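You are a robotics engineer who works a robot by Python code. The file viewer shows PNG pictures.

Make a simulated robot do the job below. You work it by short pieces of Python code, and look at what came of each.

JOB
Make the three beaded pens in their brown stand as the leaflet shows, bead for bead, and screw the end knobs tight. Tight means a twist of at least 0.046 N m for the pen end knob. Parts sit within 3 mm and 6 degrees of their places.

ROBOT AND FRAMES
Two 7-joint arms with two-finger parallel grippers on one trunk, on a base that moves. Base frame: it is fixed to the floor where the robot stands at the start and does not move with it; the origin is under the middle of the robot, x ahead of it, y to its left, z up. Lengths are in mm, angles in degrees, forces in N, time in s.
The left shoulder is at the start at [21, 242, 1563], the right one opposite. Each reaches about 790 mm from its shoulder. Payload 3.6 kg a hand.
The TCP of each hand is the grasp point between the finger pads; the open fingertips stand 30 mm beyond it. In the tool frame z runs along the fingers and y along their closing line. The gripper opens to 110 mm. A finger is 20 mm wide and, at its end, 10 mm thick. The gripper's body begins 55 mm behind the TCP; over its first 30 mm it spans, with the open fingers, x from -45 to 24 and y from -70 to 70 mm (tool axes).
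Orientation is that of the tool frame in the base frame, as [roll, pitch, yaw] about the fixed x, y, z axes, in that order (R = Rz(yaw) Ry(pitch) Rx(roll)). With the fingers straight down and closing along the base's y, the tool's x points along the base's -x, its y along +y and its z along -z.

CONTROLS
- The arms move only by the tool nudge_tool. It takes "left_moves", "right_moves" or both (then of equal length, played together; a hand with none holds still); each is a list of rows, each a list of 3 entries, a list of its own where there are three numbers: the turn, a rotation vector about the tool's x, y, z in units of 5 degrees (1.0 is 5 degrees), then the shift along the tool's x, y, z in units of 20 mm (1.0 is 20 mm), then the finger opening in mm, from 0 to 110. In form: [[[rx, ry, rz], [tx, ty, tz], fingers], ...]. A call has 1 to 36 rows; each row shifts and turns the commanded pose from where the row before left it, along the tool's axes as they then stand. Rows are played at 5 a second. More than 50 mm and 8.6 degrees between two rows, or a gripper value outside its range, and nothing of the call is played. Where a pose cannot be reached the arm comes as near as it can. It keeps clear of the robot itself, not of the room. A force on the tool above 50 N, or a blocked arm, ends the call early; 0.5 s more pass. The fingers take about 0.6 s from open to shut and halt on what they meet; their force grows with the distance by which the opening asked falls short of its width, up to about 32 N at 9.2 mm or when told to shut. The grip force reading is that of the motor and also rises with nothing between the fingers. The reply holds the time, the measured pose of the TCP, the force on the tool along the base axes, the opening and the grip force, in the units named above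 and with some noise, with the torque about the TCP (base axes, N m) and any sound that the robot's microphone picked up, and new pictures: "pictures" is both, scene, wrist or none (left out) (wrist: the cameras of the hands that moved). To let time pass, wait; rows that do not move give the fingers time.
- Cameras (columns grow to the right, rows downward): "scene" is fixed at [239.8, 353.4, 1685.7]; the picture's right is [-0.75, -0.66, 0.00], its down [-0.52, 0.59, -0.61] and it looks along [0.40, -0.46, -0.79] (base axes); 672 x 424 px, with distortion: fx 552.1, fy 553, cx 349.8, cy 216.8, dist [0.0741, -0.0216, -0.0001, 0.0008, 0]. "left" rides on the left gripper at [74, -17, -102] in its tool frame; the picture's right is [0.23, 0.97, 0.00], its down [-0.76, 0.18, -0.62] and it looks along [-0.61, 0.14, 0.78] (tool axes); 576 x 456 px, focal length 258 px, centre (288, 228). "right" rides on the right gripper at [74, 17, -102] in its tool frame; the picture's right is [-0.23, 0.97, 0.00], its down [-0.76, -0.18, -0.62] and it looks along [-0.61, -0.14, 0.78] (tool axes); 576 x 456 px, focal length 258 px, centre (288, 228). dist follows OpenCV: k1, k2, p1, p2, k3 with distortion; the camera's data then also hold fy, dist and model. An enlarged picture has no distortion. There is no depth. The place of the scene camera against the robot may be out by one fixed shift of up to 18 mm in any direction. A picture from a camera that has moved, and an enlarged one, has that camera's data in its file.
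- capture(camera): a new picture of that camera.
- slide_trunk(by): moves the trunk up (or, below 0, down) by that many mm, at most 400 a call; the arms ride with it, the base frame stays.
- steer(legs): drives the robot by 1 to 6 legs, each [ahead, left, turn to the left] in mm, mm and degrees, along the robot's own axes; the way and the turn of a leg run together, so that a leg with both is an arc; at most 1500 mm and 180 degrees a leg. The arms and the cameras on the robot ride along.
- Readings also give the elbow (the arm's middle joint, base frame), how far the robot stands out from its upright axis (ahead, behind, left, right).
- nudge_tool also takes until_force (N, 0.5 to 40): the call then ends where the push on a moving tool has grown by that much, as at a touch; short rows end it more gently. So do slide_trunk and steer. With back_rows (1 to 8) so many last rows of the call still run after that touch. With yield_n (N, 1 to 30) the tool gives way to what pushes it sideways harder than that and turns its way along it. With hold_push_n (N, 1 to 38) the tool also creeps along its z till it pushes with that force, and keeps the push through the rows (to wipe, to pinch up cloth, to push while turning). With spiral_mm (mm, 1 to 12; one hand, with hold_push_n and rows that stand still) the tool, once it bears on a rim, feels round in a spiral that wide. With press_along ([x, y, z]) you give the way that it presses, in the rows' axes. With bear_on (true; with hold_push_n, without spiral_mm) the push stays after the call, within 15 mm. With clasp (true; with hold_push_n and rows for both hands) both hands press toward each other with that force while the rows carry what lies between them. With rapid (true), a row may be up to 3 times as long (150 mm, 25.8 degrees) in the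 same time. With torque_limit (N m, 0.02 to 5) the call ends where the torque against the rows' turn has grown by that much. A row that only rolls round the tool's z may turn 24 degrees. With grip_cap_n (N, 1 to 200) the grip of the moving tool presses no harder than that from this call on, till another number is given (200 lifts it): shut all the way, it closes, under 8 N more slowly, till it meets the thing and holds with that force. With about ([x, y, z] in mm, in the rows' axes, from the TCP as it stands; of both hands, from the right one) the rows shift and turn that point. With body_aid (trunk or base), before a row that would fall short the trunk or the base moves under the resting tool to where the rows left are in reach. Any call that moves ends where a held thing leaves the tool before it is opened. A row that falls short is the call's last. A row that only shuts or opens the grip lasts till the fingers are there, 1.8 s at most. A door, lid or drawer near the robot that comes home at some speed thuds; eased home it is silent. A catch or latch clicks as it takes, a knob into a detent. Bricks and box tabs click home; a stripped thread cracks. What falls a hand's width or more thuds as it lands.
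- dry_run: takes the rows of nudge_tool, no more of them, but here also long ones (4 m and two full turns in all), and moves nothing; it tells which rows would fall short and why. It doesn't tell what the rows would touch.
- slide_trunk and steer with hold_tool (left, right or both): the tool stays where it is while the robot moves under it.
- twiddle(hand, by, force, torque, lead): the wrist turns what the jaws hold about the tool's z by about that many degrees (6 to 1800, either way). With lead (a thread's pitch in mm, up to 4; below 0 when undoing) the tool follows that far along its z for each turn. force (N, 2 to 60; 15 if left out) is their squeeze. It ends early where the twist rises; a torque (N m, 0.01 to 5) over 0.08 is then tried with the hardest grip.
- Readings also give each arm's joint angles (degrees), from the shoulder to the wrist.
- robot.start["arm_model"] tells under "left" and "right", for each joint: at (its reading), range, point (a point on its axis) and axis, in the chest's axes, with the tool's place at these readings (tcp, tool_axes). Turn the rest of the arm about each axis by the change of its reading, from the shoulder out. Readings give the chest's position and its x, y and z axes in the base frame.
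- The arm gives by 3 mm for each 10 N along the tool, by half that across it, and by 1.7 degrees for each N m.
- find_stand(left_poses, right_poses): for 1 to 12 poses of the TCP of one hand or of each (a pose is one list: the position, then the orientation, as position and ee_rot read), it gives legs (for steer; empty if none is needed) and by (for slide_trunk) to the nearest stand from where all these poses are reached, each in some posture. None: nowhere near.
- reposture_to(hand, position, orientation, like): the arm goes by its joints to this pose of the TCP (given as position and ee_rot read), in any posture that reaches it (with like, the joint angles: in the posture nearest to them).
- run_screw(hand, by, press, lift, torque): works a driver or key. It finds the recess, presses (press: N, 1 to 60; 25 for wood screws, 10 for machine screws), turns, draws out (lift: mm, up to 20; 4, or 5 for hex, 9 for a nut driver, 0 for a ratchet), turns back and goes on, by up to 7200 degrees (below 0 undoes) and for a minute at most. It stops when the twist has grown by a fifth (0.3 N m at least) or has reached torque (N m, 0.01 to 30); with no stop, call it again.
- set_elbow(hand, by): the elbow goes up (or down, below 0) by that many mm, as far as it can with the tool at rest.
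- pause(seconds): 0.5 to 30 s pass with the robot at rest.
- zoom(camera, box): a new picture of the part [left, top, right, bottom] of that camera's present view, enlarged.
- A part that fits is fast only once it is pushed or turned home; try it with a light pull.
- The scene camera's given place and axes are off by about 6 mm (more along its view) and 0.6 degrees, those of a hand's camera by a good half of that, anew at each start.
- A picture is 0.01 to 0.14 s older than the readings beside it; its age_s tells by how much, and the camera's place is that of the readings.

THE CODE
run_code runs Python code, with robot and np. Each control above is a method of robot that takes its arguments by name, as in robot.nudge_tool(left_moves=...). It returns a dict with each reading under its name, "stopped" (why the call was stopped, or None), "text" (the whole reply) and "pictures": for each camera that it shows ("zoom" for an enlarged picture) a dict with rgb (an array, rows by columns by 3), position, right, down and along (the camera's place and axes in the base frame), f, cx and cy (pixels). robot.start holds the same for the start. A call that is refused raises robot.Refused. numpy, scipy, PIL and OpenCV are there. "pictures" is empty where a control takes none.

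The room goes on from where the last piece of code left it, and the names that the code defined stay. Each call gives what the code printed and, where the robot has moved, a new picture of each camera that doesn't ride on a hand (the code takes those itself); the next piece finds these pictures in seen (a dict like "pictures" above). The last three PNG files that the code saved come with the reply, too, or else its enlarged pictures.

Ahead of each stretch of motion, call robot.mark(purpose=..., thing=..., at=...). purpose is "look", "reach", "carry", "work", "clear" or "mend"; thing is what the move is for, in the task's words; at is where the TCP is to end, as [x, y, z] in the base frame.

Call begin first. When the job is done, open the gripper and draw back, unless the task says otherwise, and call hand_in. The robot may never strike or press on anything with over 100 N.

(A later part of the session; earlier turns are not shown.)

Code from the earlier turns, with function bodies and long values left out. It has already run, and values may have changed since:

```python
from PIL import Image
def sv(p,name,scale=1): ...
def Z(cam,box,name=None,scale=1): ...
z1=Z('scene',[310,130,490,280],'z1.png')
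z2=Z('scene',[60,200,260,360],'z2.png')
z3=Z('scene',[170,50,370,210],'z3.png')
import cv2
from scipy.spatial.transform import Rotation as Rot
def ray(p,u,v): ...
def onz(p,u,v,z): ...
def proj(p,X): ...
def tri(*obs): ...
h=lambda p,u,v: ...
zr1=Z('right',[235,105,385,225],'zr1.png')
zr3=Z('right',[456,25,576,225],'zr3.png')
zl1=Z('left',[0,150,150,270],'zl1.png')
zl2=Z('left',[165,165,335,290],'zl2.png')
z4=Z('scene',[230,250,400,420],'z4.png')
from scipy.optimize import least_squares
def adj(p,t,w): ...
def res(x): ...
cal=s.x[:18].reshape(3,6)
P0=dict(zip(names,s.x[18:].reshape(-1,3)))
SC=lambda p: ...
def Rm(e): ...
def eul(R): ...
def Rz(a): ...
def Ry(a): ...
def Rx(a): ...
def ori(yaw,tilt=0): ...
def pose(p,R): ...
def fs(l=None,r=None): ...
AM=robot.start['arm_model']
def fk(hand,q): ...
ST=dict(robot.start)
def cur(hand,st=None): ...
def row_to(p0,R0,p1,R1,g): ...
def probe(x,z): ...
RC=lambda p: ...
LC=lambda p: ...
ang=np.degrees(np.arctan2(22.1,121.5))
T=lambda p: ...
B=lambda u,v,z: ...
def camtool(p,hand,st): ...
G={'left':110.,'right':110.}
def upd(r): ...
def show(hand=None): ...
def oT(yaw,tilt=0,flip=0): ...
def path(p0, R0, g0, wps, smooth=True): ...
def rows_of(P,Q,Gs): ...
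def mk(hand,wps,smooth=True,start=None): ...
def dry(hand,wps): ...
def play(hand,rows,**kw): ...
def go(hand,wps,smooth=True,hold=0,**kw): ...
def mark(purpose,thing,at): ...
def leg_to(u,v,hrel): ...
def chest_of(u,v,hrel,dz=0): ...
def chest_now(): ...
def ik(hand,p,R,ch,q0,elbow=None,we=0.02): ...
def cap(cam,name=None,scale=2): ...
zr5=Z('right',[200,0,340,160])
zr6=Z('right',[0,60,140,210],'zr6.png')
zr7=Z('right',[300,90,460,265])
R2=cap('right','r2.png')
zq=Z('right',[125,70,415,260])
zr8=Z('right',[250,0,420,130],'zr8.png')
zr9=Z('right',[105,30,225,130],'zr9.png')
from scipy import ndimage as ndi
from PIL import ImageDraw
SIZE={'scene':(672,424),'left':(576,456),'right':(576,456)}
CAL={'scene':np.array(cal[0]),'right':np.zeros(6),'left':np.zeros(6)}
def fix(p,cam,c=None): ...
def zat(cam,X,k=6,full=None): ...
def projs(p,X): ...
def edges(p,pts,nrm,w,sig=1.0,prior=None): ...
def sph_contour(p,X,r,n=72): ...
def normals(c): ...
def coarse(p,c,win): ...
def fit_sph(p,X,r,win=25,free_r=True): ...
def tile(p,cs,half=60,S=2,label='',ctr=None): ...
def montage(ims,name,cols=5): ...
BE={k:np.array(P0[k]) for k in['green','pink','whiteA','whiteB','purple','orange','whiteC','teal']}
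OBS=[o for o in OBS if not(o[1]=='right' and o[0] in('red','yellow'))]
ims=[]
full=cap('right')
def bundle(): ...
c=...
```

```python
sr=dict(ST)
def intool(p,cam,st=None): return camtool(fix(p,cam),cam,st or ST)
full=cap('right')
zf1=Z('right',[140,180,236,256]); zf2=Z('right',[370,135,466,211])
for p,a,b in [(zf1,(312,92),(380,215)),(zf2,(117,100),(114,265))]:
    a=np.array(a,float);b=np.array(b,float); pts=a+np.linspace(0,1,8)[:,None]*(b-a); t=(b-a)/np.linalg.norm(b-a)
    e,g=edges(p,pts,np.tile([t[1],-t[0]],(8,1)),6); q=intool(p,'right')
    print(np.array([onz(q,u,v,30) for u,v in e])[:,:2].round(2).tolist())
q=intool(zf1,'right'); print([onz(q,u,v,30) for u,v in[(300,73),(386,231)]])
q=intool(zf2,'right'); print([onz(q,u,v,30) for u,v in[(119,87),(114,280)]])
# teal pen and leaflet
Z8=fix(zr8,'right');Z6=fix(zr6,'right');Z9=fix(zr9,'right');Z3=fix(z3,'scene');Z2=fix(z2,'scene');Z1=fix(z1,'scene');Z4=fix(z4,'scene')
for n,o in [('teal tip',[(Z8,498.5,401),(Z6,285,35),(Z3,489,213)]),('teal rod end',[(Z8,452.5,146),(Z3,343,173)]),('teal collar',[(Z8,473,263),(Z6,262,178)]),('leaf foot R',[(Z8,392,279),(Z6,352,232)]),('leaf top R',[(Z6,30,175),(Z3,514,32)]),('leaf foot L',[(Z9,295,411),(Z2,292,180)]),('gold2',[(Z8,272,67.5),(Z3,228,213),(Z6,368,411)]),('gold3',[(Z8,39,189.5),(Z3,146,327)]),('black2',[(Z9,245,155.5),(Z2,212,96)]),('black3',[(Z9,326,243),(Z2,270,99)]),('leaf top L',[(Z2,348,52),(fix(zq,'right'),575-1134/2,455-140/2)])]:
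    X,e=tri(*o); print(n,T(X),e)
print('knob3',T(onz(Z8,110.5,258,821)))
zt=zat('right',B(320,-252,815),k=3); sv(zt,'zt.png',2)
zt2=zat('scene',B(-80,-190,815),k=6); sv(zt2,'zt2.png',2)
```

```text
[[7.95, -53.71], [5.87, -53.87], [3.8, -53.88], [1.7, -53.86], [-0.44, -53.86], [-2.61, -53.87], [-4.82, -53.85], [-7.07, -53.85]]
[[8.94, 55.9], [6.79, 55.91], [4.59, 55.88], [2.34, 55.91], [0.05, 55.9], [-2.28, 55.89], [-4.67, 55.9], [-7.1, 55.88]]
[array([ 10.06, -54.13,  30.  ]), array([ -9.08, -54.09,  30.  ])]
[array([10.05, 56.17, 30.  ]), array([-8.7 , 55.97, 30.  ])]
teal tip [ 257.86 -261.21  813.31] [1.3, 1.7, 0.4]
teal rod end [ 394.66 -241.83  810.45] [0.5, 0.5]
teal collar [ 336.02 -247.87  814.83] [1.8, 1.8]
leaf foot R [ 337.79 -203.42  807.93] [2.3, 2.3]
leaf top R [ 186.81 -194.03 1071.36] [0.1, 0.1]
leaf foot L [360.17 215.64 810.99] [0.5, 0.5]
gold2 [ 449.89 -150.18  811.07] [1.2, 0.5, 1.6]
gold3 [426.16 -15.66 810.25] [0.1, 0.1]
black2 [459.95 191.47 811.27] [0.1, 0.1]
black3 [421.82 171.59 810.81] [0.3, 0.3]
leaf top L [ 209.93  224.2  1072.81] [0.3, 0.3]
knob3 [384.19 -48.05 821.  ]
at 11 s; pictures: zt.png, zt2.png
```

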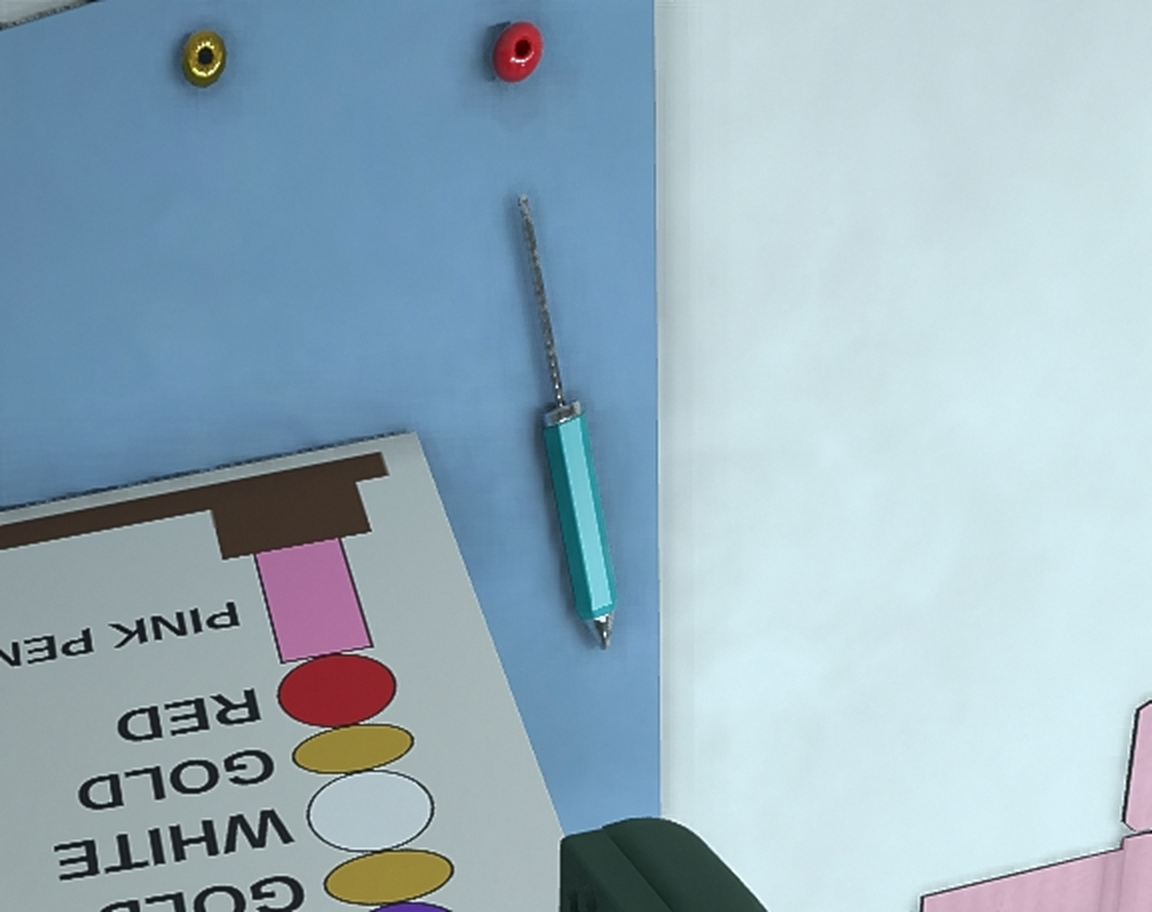

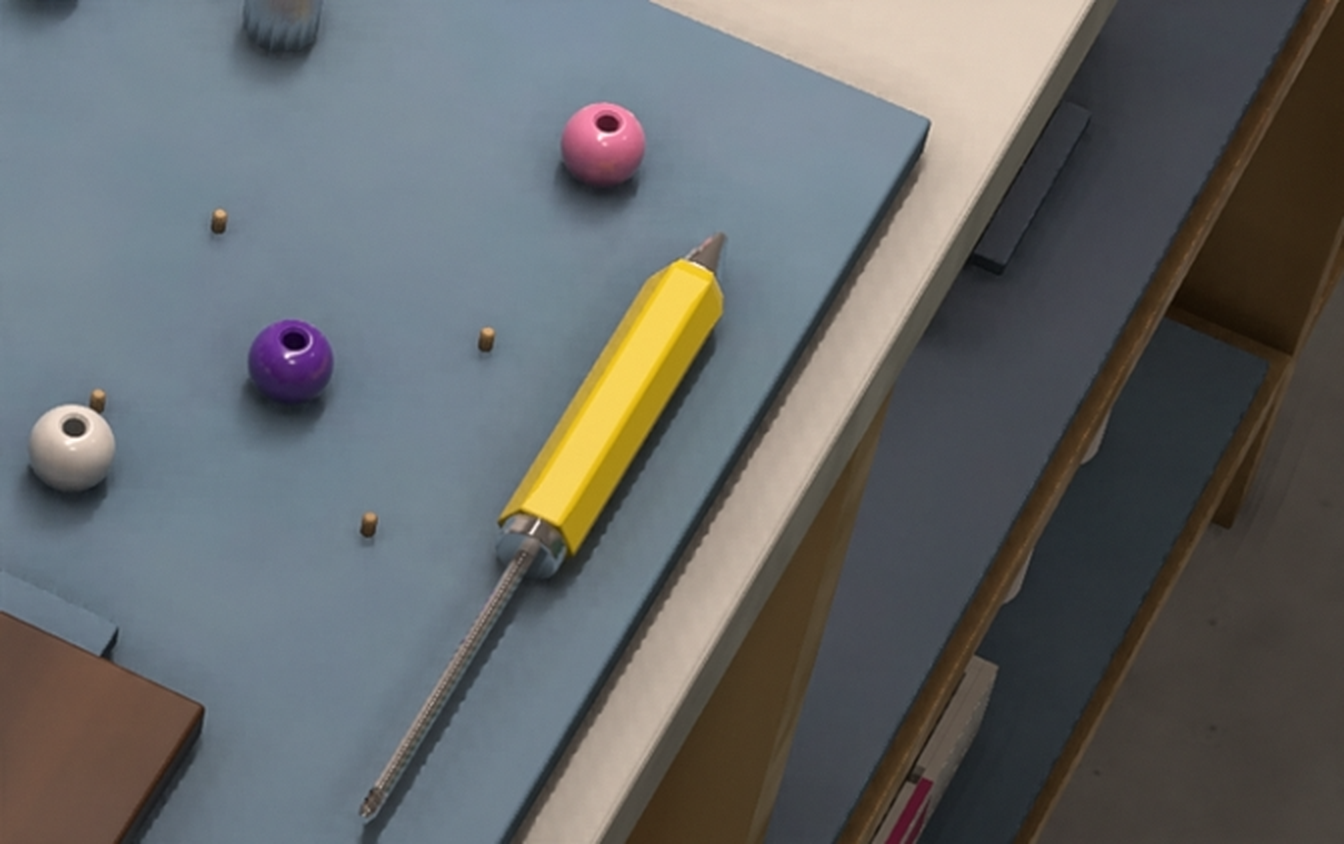

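```python
FING={}
FING['right']=[]
for p,a,b,sgn in [(zf1,(312,92),(380,215),-1),(zf2,(117,100),(114,265),1)]:
    a=np.array(a,float);b=np.array(b,float); pts=a+np.linspace(0.15,1,4)[:,None]*(b-a); t=(b-a)/np.linalg.norm(b-a)
    e,g=edges(p,pts,np.tile([t[1],-t[0]],(4,1)),6); FING['right'].append((camtool(p,'right',ST),e,sgn))
FCOR={'right':[(camtool(zf1,'right',ST),[(300,73),(386,231)]),(camtool(zf2,'right',ST),[(119,87),(114,280)])]}
def finger_res(c):
    r=[]
    for cam in FING:
        ys={sg:np.mean([onz(fix(p,cam,c[cam]),u,v,30)[1] for u,v in e]) for p,e,sg in FING[cam]}
        r+=[(ys[1]+ys[-1])/2/0.1,(ys[1]-ys[-1]-110.8)/0.6]
        r+=[np.mean([onz(fix(p,cam,c[cam]),u,v,30)[0] for p,e in FCOR[cam] for u,v in e])/0.4]
    return r
def bundle():
    nm=sorted({o[0] for o in OBS}); X0=np.array([BE[n] for n in nm]); cams=['scene','right','left']
    tags=sorted({(o[1],o[2]) for o in OBS if o[1]!='scene'})
    def res(x):
        c=dict(zip(cams,x[:18].reshape(3,6))); e=dict(zip(tags,x[18:18+3*len(tags)].reshape(-1,3))); X=dict(zip(nm,x[18+3*len(tags):].reshape(-1,3))); r=[]
        for k,cam,tag,p,u,v in OBS:
            q=fix(p,cam,c[cam])
            if cam!='scene': q['position']=q['position']+e[(cam,tag)]
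            r+=list((proj(q,X[k])-[u,v])/0.5)
        r+=list(c['scene'][:3]/12)+list(c['scene'][3:]/0.5)
        for cm in('right','left'): r+=list(c[cm][:3]/2.2)+list(c[cm][3:]/0.3)
        for t in tags: r+=list(e[t]/(0.5 if t[1] in '01' else 0.15))
        zs=np.array([X[k][2] for k in nm]); r+=list((zs-zs.mean())/0.1)
        return np.array(r+finger_res(c))
    s=least_squares(res,np.r_[[*CAL['scene'],*CAL['right'],*CAL['left']],np.zeros(3*len(tags)),X0.ravel()],loss='soft_l1')
    for i,cm in enumerate(cams): CAL[cm]=s.x[6*i:6*i+6]
    for n,X in zip(nm,s.x[18+3*len(tags):].reshape(-1,3)): BE[n]=X
    sd=np.sqrt(np.diag(np.linalg.pinv(s.jac.T@s.jac)))
    print(CAL,'\nsd',sd[:18],'\nrms px',0.5*np.sqrt(np.mean(s.fun[:2*len(OBS)]**2)),'finger',np.array(finger_res(CAL)),'\n',dict(zip(tags,s.x[18:18+3*len(tags)].reshape(-1,3))))
    return s
s=bundle()
for k in BE: print(k,T(BE[k]))
# clearance model
LF=np.array([[338,-203,809],[360,216,809],[210,224,1073],[187,-194,1073]],float)
gg=np.linspace(0,1,45); LP=np.array([(1-a)*((1-b)*LF[0]+b*LF[1])+a*((1-b)*LF[3]+b*LF[2]) for a in gg for b in np.linspace(0,1,70)])
def segd(P,a,b):
    t=np.clip((P-a)@(b-a)/((b-a)@(b-a)),0,1); return np.linalg.norm(P-(a+t[:,None]*(b-a)),axis=1).min()
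def boxd(P,lo,hi): return np.linalg.norm(np.maximum(np.maximum(np.array(lo)-P,P-np.array(hi)),0),axis=1).min()
def hand_boxes(hand,g):
    s=1 if hand=='right' else -1; w=g/2
    return [([-10,w,0],[10,w+11,30]),([-10,-w-11,0],[10,-w,30]),([-14,w,-55],[14,w+20,0]),([-14,-w-20,-55],[14,-w,0]),([-45,-max(53,w+16),-90],[24,max(53,w+16),-55]),([-50,-55,-140],[45,55,-85]),([45,17*s-28,-135],[100,17*s+28,-85])]
def clear(hand,p,R,g,pts,P=None):
    P=LP if P is None else P
    Pt=(P-T(p))@(Rz(-ang)@R)
    dh=min(boxd(Pt,lo,hi) for lo,hi in hand_boxes(hand,g))
    da=min(segd(P,pts[1],pts[3])-60,segd(P,pts[3],pts[4])-55,segd(P,pts[4],pts[5])-52,segd(P,pts[5],T(p-140*R[:,2]))-55)
    return round(dh),round(da)
def sim(hand,wps,ch=None,q=None,start=None,every=2,g0=None,P=None):
    ch=ch or chest_now(); q=np.array(ST[hand+'_joint angles']) if q is None else q
    p,R=start or cur(hand); Ps,Q,Gs=path(p,R,G[hand] if g0 is None else g0,wps)
    for i in range(len(Ps)):
        q,e,pts=ik(hand,Ps[i],Q[i],ch,q)
        if every and (i%every==0 or i==len(Ps)-1): print(i,T(Ps[i]).round(0),'q',q.round(0),'err',round(e,1),'elb',pts[3].round(0),'clr',clear(hand,Ps[i],Q[i],Gs[i],pts,P))
    return q
pre=(B(335,-254,1290),oT(8.1,-10,180))
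q=sim('right',[(*pre,34,40)])
ch2=chest_of(-393,-263,55.7,-400)
q=sim('right',[(B(335,-254,890),pre[1],34),(B(326.5,-251.5,841),oT(8.1,-20,180),34)],ch=ch2,q=q,start=(B(335,-254,891),pre[1]),g0=34,every=1)
```

```text
{'scene': array([-4.75,  7.8 ,  4.4 ,  0.47,  0.5 , -0.11]), 'right': array([-1.29,  0.24,  2.27, -0.33,  0.15, -0.1 ]), 'left': array([ 0.26,  0.19, -6.56, -0.23,  0.08,  0.11])} 
sd [1.32 1.51 1.23 0.05 0.05 0.1  0.18 0.36 0.69 0.06 0.04 0.1  1.21 1.42 1.42 0.19 0.15 0.1 ] 
rms px 0.2286043257048515 finger [ 0.19 -0.06 -0.1 ] 
 {('left', '0'): array([-0.54,  0.07, -0.25]), ('left', 'A'): array([0.02, 0.02, 0.03]), ('right', '0'): array([ 1.45,  0.03, -0.2 ]), ('right', '1'): array([-0.43, -0.23, -0.05]), ('right', 'A'): array([ 0.  , -0.01,  0.01])}
green [  57.32 -230.09  815.94]
pink [ -43.57 -240.2   815.95]
whiteA [  47.85 -146.61  815.95]
whiteB [   4.26 -136.21  815.99]
purple [ -18.69 -170.66  815.93]
orange [ 124.89 -108.13  815.97]
whiteC [-53.38 152.86 815.96]
teal [ 56.19 149.52 815.91]
blue [101.6   54.76 815.92]
red [ 429.65 -238.7   815.94]
yellow [437.33 231.63 815.96]
0 [ 309.  -59. 1292.] q [ 55.  23.  -1.  52. 144. 125.  -4.] err 0.0 elb [  62. -244. 1418.] clr (216, 295)
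2 [ 314.  -98. 1292.] q [ 52.  28.  -1.  55. 147. 132. -11.] err 0.0 elb [  74. -272. 1413.] clr (218, 292)
4 [ 325. -176. 1291.] q [ 48.  38.  -2.  56. 153. 141. -24.] err 0.0 elb [  94. -328. 1418.] clr (223, 304)
6 [ 334. -244. 1290.] q [ 46.  47.  -3.  51. 159. 146. -36.] err 0.0 elb [ 107. -367. 1433.] clr (230, 330)
7 [ 335. -254. 1290.] q [ 46.  48.  -4.  50. 160. 147. -38.] err 0.0 elb [ 108. -371. 1436.] clr (232, 334)
0 [ 335. -254.  891.] q [ 31.  56.  10.  73. 164. 158. -40.] err 0.0 elb [ 126. -394. 1010.] clr (28, 81)
1 [ 334. -254.  885.] q [ 32.  55.   9.  72. 164. 158. -40.] err 0.0 elb [ 127. -391. 1009.] clr (27, 79)
2 [ 331. -253.  866.] q [ 34.  54.   7.  67. 164. 158. -42.] err 0.0 elb [ 127. -382. 1006.] clr (19, 73)
3 [ 328. -252.  847.] q [ 36.  53.   4.  61. 164. 157. -43.] err 0.0 elb [ 129. -370. 1004.] clr (14, 66)
4 [ 326. -251.  841.] q [ 37.  52.   3.  59. 164. 156. -44.] err 0.0 elb [ 129. -366. 1004.] clr (13, 64)
at 11 s; pictures: none, as the robot has not moved
```

```python
rng=np.random.default_rng(0)
def margin(hand,q):
    rg=np.array(AM[hand]['range']); return np.minimum(q-rg[:,0],rg[:,1]-q)
def sols(hand,p,R,ch,n=30,g=30,P=None,top=8):
    rg=np.array(AM[hand]['range']); out=[]
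    for i in range(n):
        q,e,pts=ik(hand,p,R,ch,rng.uniform(rg[:,0],rg[:,1])*0.8)
        if e<1: out.append((margin(hand,q).min(),q,pts))
    out.sort(key=lambda x:-x[0])
    for m,q,pts in out[:top]: print('  m',round(m),q.round(0),'elb',pts[3].round(0),clear(hand,p,R,g,pts,P))
    return out
def grip_tcp(gp,R,d=27): return gp-d*R[:,2]
for th in (10,20):
  for dz in (-300,-400):
    R=oT(8.1,-th,180); print(th,dz); sols('right',grip_tcp(B(317.3,-252.8,815.5),R),R,chest_of(-393,-263,55.7,dz),top=5)
for yaw in (38,98,-22):
    R=oT(yaw,72,180); print('place',yaw); sols('right',grip_tcp(B(0,0,870),R),R,ch2,top=6)
```

```text
10 -300
  m 45 [  69.   62. -102.   47.  -90.   77.    5.] elb [ 142. -372. 1182.] (4, 50)
  m 45 [  34.   42.    5.   47.   76. -118. -123.] elb [  90. -356. 1073.] (4, 50)
  m 45 [  34.   47.   -8.   47.   86. -112. -122.] elb [  99. -371. 1087.] (4, 50)
  m 45 [  34.   47.   -8.   47.   85. -112. -122.] elb [  99. -370. 1087.] (4, 50)
  m 45 [  34.   40.    9.   47.   72. -119. -124.] elb [  87. -350. 1069.] (4, 50)
10 -400
  m 55 [  76.   81.  -86.   74. -109.   92.   11.] elb [ 154. -430. 1130.] (4, 50)
  m 53 [  70.   81.  -79.   74. -111.   93.   11.] elb [ 153. -431. 1126.] (4, 50)
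  m 48 [  55.   80.  -59.   74. -116.   97.    9.] elb [ 150. -434. 1113.] (4, 50)
  m 39 [  95.   81. -108.   74. -103.   88.   12.] elb [ 156. -425. 1143.] (4, 50)
  m 37 [  81.   81.  -91.   74.  127.  -91. -115.] elb [ 154. -429. 1133.] (4, 50)
20 -300
20 -400
  m 48 [  67.   73.  -71.   59. -116.  110.   -5.] elb [ 160. -396. 1102.] (13, 66)
  m 46 [  87.   74. -101.   59. -102.  102.   -3.] elb [ 166. -389. 1127.] (13, 66)
  m 45 [  88.   73. -102.   59. -101.  101.   -3.] elb [ 166. -389. 1128.] (13, 66)
  m 41 [ 86.  18. 100.  59.  49. 117. -70.] elb [ 121. -158. 1083.] (13, -54)
  m 36 [ 80.  17.  90.  59.  55. 128. -76.] elb [ 115. -163. 1056.] (13, -55)
place 38
  m 11 [   9.   27.  -55.  133.  -22. -105.  -78.] elb [ -35. -378.  871.] (236, 259)
  m 11 [  3.  22. -48. 133. -29. -97. -86.] elb [ -70. -391.  864.] (236, 276)
  m 11 [   8.   26.  -53.  133.  -24. -104.  -79.] elb [ -42. -381.  869.] (236, 262)
  m 11 [ -15.    0.  -30.  133.  -45.  -64. -114.] elb [-212. -404.  869.] (236, 296)
  m 11 [ -11.    6.  -34.  133.  -42.  -72. -107.] elb [-177. -406.  863.] (236, 296)
  m 11 [   6.   24.  -51.  133.  -26. -101.  -82.] elb [ -54. -386.  866.] (236, 269)
place 98
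  m 13 [ 12.  71. -46. 131. -34. -16. -89.] elb [ 113. -462. 1039.] (142, 134)
  m 13 [ -13.   43.   -7.  131. -127.   29.  -34.] elb [  -3. -492.  938.] (142, 150)
  m 13 [ 33.  75. -71. 131. -48. -23. -68.] elb [ 134. -442. 1065.] (142, 121)
  m 13 [ 58.  76. -98. 131. 112.  29. 108.] elb [ 148. -422. 1086.] (142, 108)
  m 13 [  66.   75. -107.  131.  111.   31.  110.] elb [ 152. -415. 1092.] (142, 104)
  m 13 [-11.   4.  14. 131.  86. -74. 147.] elb [-164. -406.  861.] (142, 150)
place -22
  m 3 [  16.  -20.  -31.   93.  -35. -144.  -46.] elb [-210. -205.  877.] (256, 295)
  m 2 [  20.  -15.  -36.   93.  -14. -162.  -30.] elb [-179. -204.  871.] (256, 288)
  m 0 [  15.  -23.  -28.   93.  -43. -137.  -50.] elb [-224. -205.  881.] (256, 296)
  m 0 [ 15. -23. -28.  93.  33. 137.  26.] elb [-224. -205.  881.] (256, 296)
  m 0 [  15.  -23.  -28.   93.  -43. -137.  -50.] elb [-224. -205.  881.] (256, 296)
  m 0 [ 15. -23. -28.  93.  33. 137.  26.] elb [-224. -205.  881.] (256, 296)
at 11 s; pictures: none, as the robot has not moved
```

```python
def ikm(hand,p,R,ch,q0,w=0.6,zone=35):
    pc=ch[1].T@(np.array(p)-ch[0]); Rc=ch[1].T@R; rg=np.array(AM[hand]['range']); q0=np.clip(q0,rg[:,0]+1e-3,rg[:,1]-1e-3)
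    def f(q):
        a,b,pts=fk(hand,q)
        return np.concatenate([a-pc,Rot.from_matrix(b@Rc.T).as_rotvec()*200,(q-q0)*0.02,w*0.001*np.maximum(zone-margin(hand,q),0)**2])
    s=least_squares(f,q0,bounds=(rg[:,0],rg[:,1]),max_nfev=80)
    a,b,pts=fk(hand,s.x)
    return s.x,np.linalg.norm(s.fun[:6]),np.array([T(ch[1]@x+ch[0]) for x in pts])
for th in (8,12,15,20):
  for dz in (-300,-330,-360,-400):
    R=oT(8.1,-th,180); p=grip_tcp(B(320.3,-252.4,815.5),R); q,e,pts=ikm('right',p,R,chest_of(-393,-263,55.7,dz),np.array([37,42,3,59,150,130,-44.]),w=3)
    print(th,dz,q.round(0),round(e,1),pts[3].round(0),clear('right',p,R,30,pts))
```

```text
8 -300 [ 38.  28.  35.  49. 139. 124. -39.] 0.0 [  67. -307. 1051.] (4, 27)
8 -330 [ 35.  31.  31.  60. 138. 137. -44.] 0.0 [  70. -320. 1013.] (4, 31)
8 -360 [ 31.  36.  25.  67. 143. 147. -45.] 0.0 [  80. -343.  985.] (4, 39)
8 -400 [ 27.  45.  20.  76. 151. 156. -43.] 0.1 [  99. -375.  963.] (4, 48)
12 -300 [ 43.  31.  33.  40. 139. 123. -39.] 0.0 [  84. -302. 1072.] (5, 28)
12 -330 [ 38.  33.  29.  52. 138. 137. -45.] 0.0 [  84. -315. 1028.] (5, 32)
12 -360 [ 34.  38.  22.  61. 144. 148. -47.] 0.1 [  92. -339.  998.] (5, 42)
12 -400 [ 30.  47.  16.  70. 153. 158. -45.] 0.2 [ 109. -371.  975.] (5, 55)
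15 -300 [ 48.  33.  32.  29. 139. 119. -38.] 0.0 [ 100. -297. 1095.] (9, 28)
15 -330 [ 42.  34.  27.  46. 138. 137. -46.] 0.0 [  94. -310. 1042.] (9, 32)
15 -360 [ 37.  40.  20.  56. 144. 149. -48.] 0.1 [ 101. -334. 1009.] (9, 43)
15 -400 [ 33.  49.  13.  66. 154. 159. -47.] 0.2 [ 117. -367.  984.] (9, 57)
20 -300 [ 58.  37.  31.  12. 139. 111. -34.] 8.2 [ 121. -295. 1136.] (15, 30)
20 -330 [ 51.  37.  26.  30. 138. 132. -45.] 0.0 [ 115. -297. 1075.] (15, 30)
20 -360 [ 44.  41.  16.  45. 143. 149. -51.] 0.1 [ 115. -320. 1029.] (15, 42)
20 -400 [ 39.  50.   6.  57. 155. 160. -50.] 0.2 [ 129. -357. 1000.] (15, 60)
at 11 s; pictures: none, as the robot has not moved
```

```python
pre=(B(338,-255,1285),oT(8.1,-10,180))
print(dry('right',[(*pre,32,40)]))
mark('reach','teal pen',B(327,-251.5,841))
r=go('right',[(*pre,32,40)]); show('right')
R3=cap('right','r3.png')
X=B(213,190,1055); print(proj(R3,X))
p=zat('right',X,k=3)
if p: Image.fromarray(p['rgb'][::-1,::-1]).resize((1152,912),Image.LANCZOS).save('leaf2.png')
```

```text
(7, 'every row is in reach')
right T [ 338.44 -256.61 1283.  ] z [-0.166, -0.027, -0.986] x [0.976, 0.139, -0.168] gap 31.6 gf 0.1 F [-0.2, 0.8, -0.6] M [0.0, 0.02, -0.03] 
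   q [46.1, 43.7, 5.1, 48.4, 147.5, 148.4, -43.5] elbow T [ 103.59 -355.27 1427.9 ]
   stopped: None | clock 12.5
[ -8.14 192.74]
at 13 s; pictures: scene, r3.png
```

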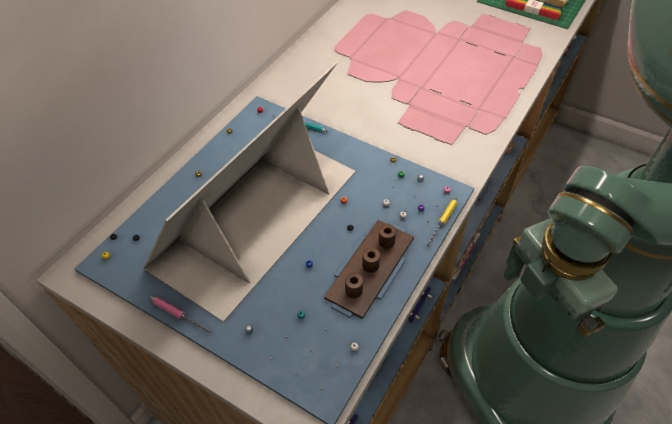

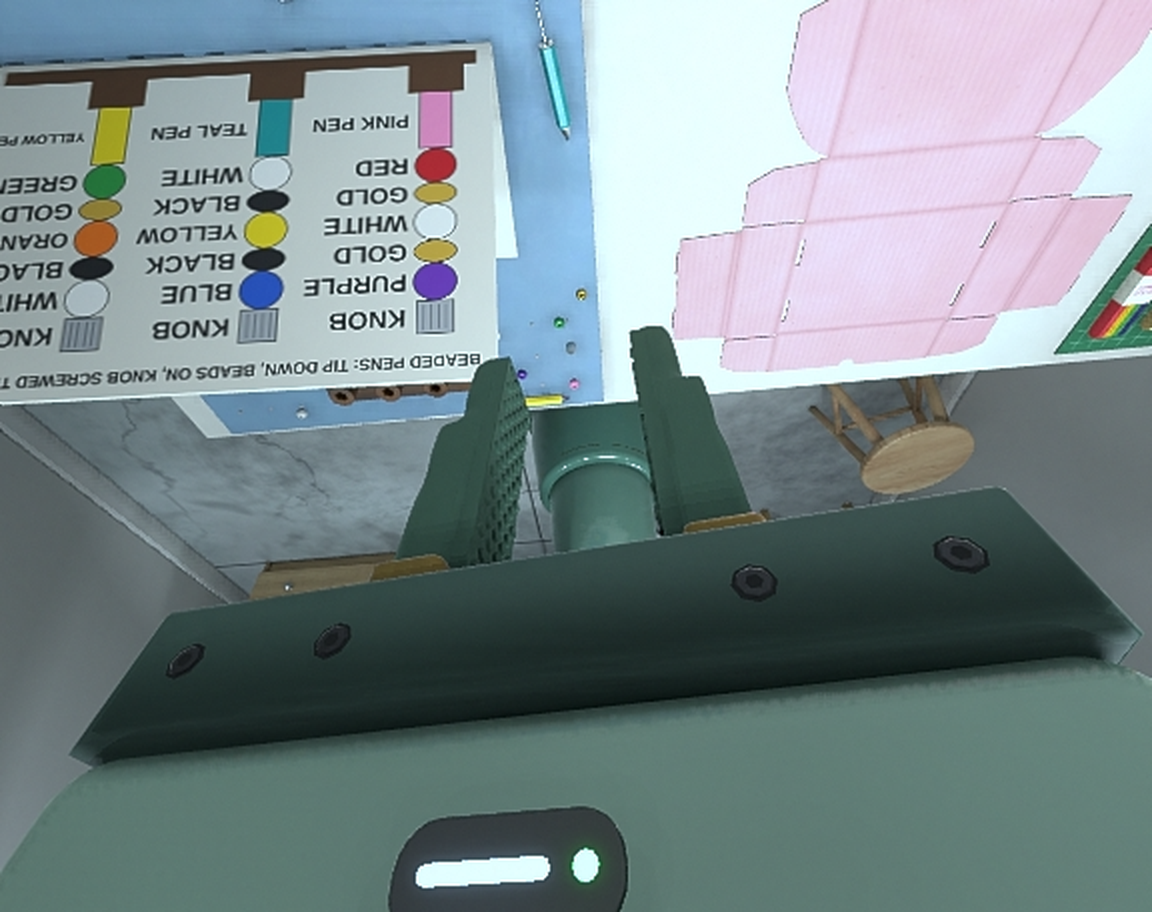

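```python
r=upd(robot.slide_trunk(by=-340)); print(r['text'])
r=upd(robot.pause(seconds=0.5)); show()
print(T(ST['chest position']))
R4=cap('right','r4.png')
pt=zat('right',B(320,-252,815),k=2.5); sv(pt,'zt.png',2)
```

```text
clock: 17.3
left_position: [273.0, -61.8, 716.2]
left_ee_rot: [180.0, 0.0, -114.1]
left_force: [-0.6, -0.2, -0.2]
left_wrist_torque: [-0.01, 0.04, 0.04]
left_finger_gap: 110.0
left_grip_force: 0.0
left_joint angles: [4.6, 0.6, -27.1, 97.1, 38.7, -116.9, 66.2]
left_elbow: [47.9, -241.4, 908.5]
right_position: [942.1, -269.1, 943.3]
right_ee_rot: [179.7, 9.7, 18.3]
right_force: [-0.6, -1.2, -0.7]
right_wrist_torque: [-0.02, -0.02, -0.03]
right_finger_gap: 31.6
right_grip_force: 0.0
right_joint angles: [39.7, 46.5, 11.4, 63.1, 140.3, 163.7, -53.5]
right_elbow: [739.2, -416.9, 1062.5]
trunk travel left (down, up): [-337.0, 426.0]
robot x, y, heading: [221.7, -407.6, 65.9]
stands out: [494.0, 280.0, 303.0, 700.0]
chest position: [244.6, -368.7, 1226.2]
chest axes: [[0.405, 0.907, -0.1158], [-0.9131, 0.4078, 0.0002], [0.0474, 0.1056, 0.9933]]
left T [-282.71   67.89  716.  ] z [-0.0, 0.0, -1.0] x [-0.565, -0.825, 0.0] gap 110.0 gf 0.0 F [0.3, 0.0, -0.8] M [-0.01, -0.01, 0.01] 
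   q [4.6, 0.5, -27.1, 97.1, 38.7, -116.8, 66.2] elbow T [-536.42  -68.51  908.5 ]
right T [ 338.41 -255.69  943.  ] z [-0.166, -0.029, -0.986] x [0.976, 0.137, -0.168] gap 31.6 gf 0.0 F [-0.5, 0.7, 0.4] M [-0.03, 0.0, -0.02] 
   q [39.7, 46.4, 11.4, 63.0, 140.3, 163.7, -53.5] elbow T [ 112.31 -364.89 1062.5 ]
   stopped: None | clock 17.9
[-365.56 -228.88 1226.1 ]
at 18 s; pictures: scene, r4.png, zt.png
```

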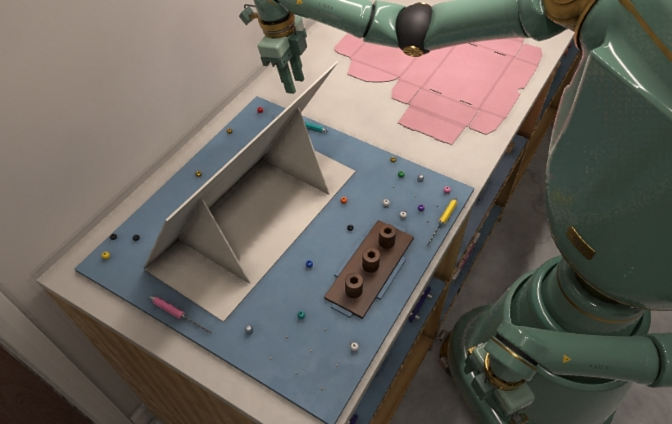

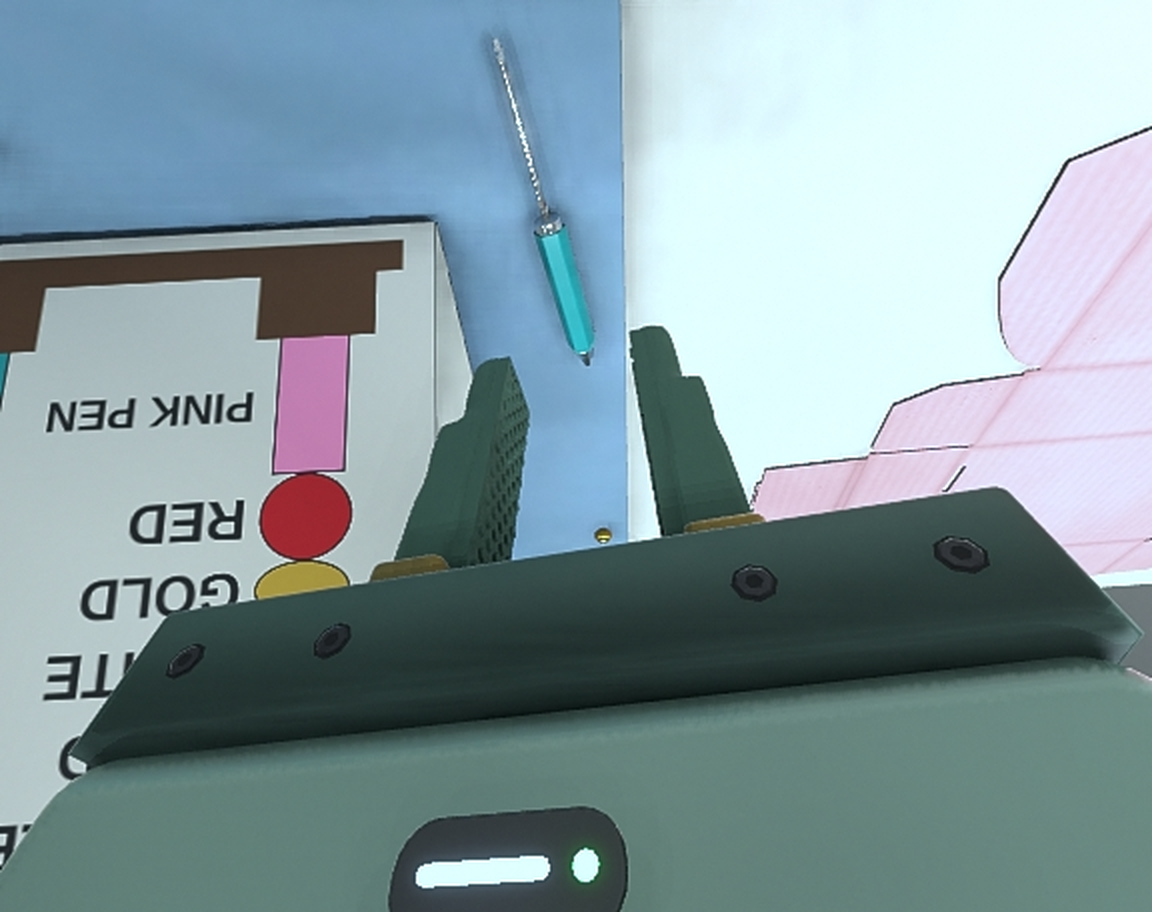

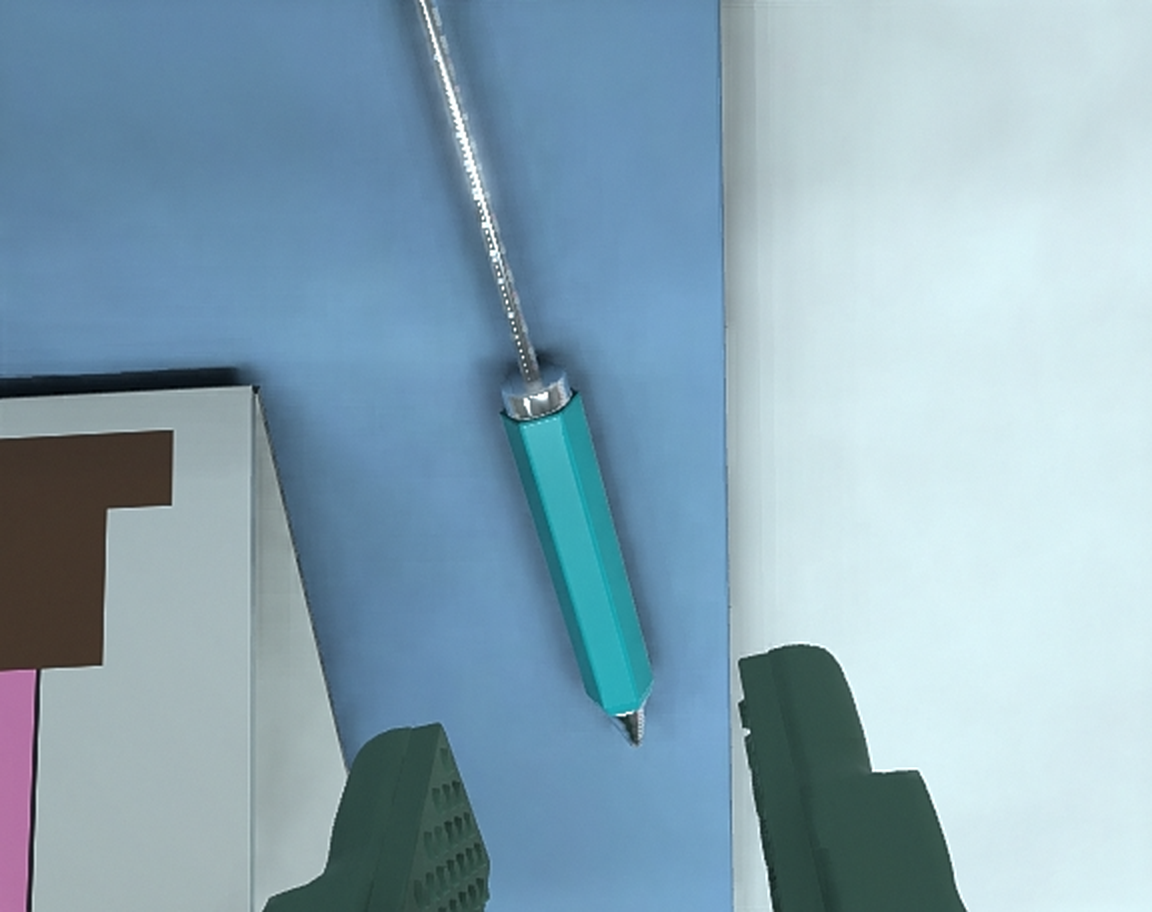

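```python
q=fix(pt,'right'); hh=lambda u,v:(u/2-.25,v/2-.25)
for z in (815.5,):
    a=[T(onz(q,*hh(*x),z)) for x in[(501,412),(580,392),(587,692),(654,685),(637,745)]]
    print(np.array(a)); print('across',np.linalg.norm(a[0]-a[1]),np.linalg.norm(a[2]-a[3]))
print('top flat',np.array([T(onz(q,*hh(*x),821.5)) for x in[(521,424),(563,414),(604,703),(637,699)]]))
print('rod end',T(onz(fix(R4,'right'),*hh(496,38),815.5)))
print('leaf foot',T(onz(q,*hh(259,387),811)), tri((q,*hh(257,387)),(fix(zr8,'right'),392,279),(fix(zr6,'right'),352,232)))
for n,o in [('teal tip',[(fix(zr8,'right'),498.5,401),(fix(zr6,'right'),285,35),(fix(z3,'scene'),489,213),(q,*hh(637,745))])]:
    X,e=tri(*o); print(n,T(X),e)
pa=zat('right',B(335,-250,815),k=6); pb=zat('right',B(270,-259,815),k=6); pc=zat('right',B(385,-243,815),k=6)
montage([Image.fromarray(p['rgb']) for p in(pa,pb,pc)],'m.png',3)
```

```text
[[ 329.65 -240.47  815.5 ]
 [ 331.63 -253.97  815.5 ]
 [ 271.52 -249.44  815.5 ]
 [ 271.67 -262.95  815.5 ]
 [ 256.99 -258.56  815.5 ]]
across 13.64815201332953 13.51064026619814
top flat [[ 330.09 -243.9   821.5 ]
 [ 331.03 -250.94  821.5 ]
 [ 272.9  -252.73  821.5 ]
 [ 273.1  -259.27  821.5 ]]
rod end [ 394.62 -237.28  815.5 ]
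leaf foot [ 335.95 -200.55  811.  ] (array([ 931.13, -216.28,  812.58]), [1.2, 3.0, 2.0])
teal tip [ 257.77 -259.81  816.35] [2.1, 1.1, 0.6, 1.3]
at 18 s; pictures: m.png
```

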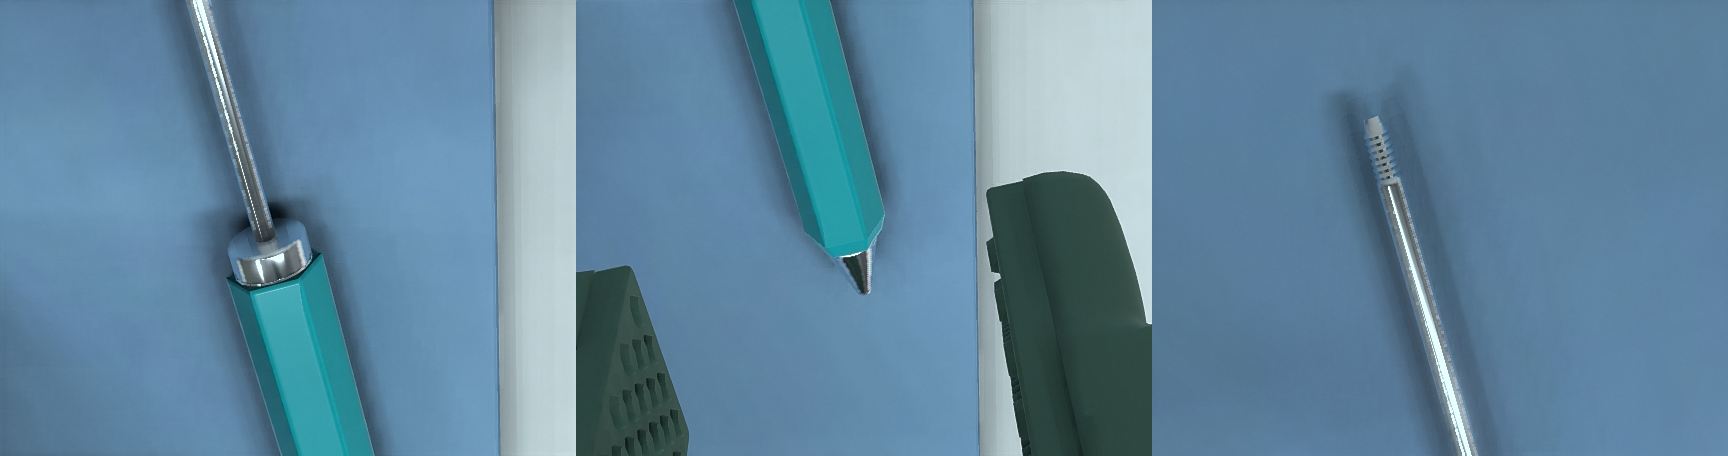

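```python
def chest_of(u,v,hrel,dz=0):
    b=max(0,0.36*(-dz-220)); R=Rz(hrel+ang)
    return B(u,v,1564+dz)+R[:,0]*b, R@Ry(np.degrees(np.arcsin(b/380)))
Rg=oT(8.8,-15,180); gp=B(318.3,-249.1,815.3); pg=grip_tcp(gp,Rg,27.2)
hov=pg+[0,0,16]
print(dry('right',[(hov,Rg,28,30),(pg,Rg,28)]))
sim('right',[(hov,Rg,28,30),(pg,Rg,28)])
mark('reach','teal pen',pg)
r=go('right',[(hov,Rg,28,28)],hold=2); show('right'); print(cur('right')[0]-hov)
pt=zat('right',gp,k=3); q=fix(pt,'right')
def pen_edges(tip,a,yv,ss=np.linspace(16,73,12),ks=range(6)):
    zv=np.cross(a,yv); return np.array([tip+s*a+6.9*(np.cos(k*np.pi/3)*yv+np.sin(k*np.pi/3)*zv) for k in ks for s in ss])
a=Rz(ang+8.8)[:,0]; yv=Rz(ang+8.8)[:,1]; tipw=gp-62*a
tile(pt,[projs(q,pen_edges(tipw,a,yv,ks=[0,1,2,3])),projs(q,[tipw,tipw+74.5*a+[0,0,6]])],228,2,ctr=(288,228)).save('m.png')
```

```text
(6, 'every row is in reach')
0 [ 338. -256.  943.] q [ 40.  46.  12.  63. 140. 163. -53.] err 0.0 elb [ 113. -364. 1062.] clr (48, 79)
2 [ 335. -254.  919.] q [ 40.  43.  15.  60. 139. 159. -52.] err 0.0 elb [ 107. -353. 1052.] clr (36, 67)
4 [ 328. -249.  870.] q [ 41.  37.  21.  52. 139. 147. -49.] err 0.0 elb [  97. -328. 1039.] clr (18, 43)
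6 [ 325. -248.  842.] q [ 43.  35.  24.  46. 139. 138. -45.] err 0.0 elb [  94. -315. 1038.] clr (5, 32)
right T [ 326.21 -247.88  858.1 ] z [-0.261, -0.042, -0.965] x [0.953, 0.147, -0.264] gap 27.8 gf 0.1 F [-0.5, 0.2, -0.3] M [0.01, -0.02, -0.01] 
   q [42.7, 35.6, 22.4, 48.6, 136.9, 144.8, -48.7] elbow T [  94.9  -320.35 1039.1 ]
   stopped: None | clock 20.1
[0.91 0.31 0.53]
at 20 s; pictures: scene, m.png
```

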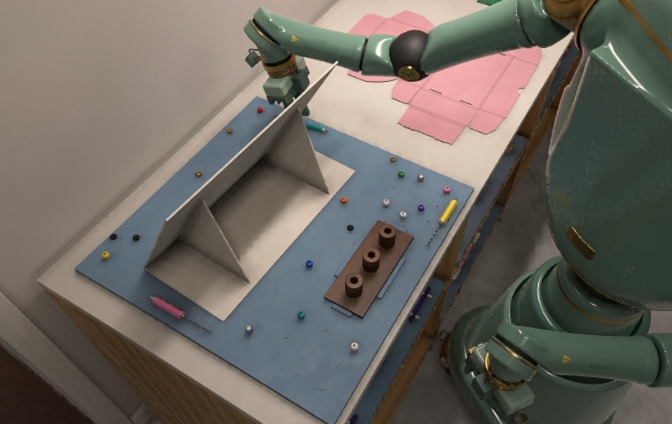

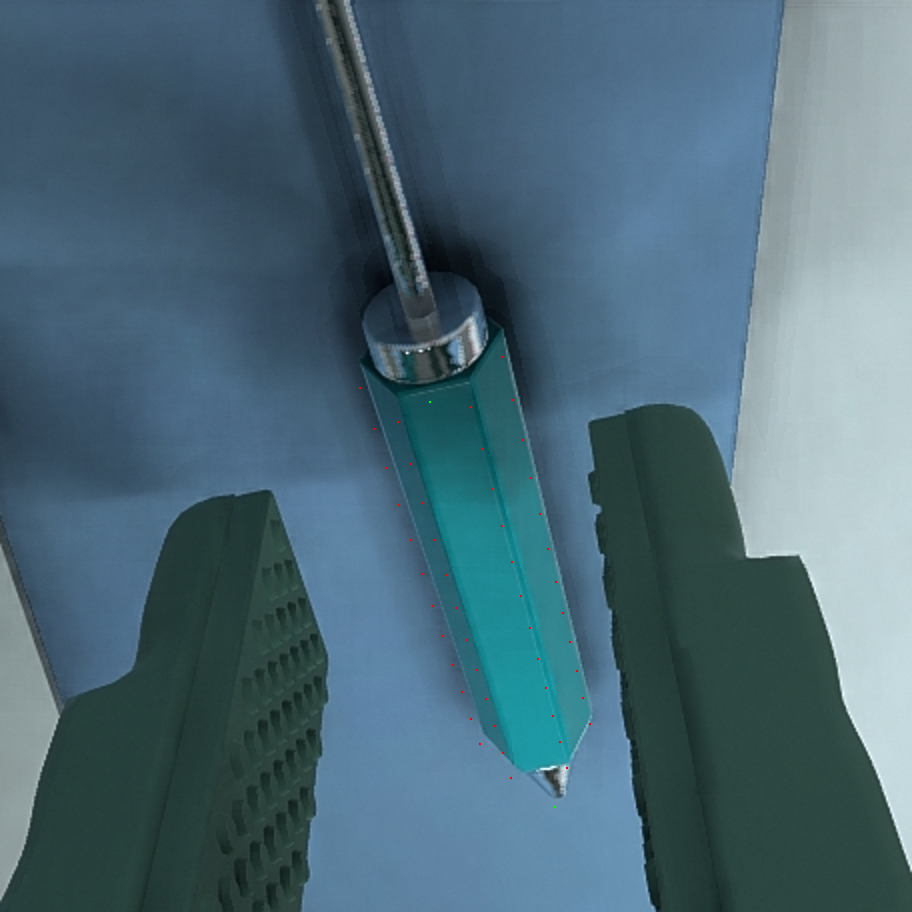

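```python
pa2=zat('right',B(333,-247,815),k=6); pb2=zat('right',B(268,-257,815),k=6)
montage([Image.fromarray(p['rgb']).resize((864,684),Image.BICUBIC) for p in(pa,pb,pa2,pb2)],'m.png',2)
```

```text
at 20 s; pictures: m.png
```

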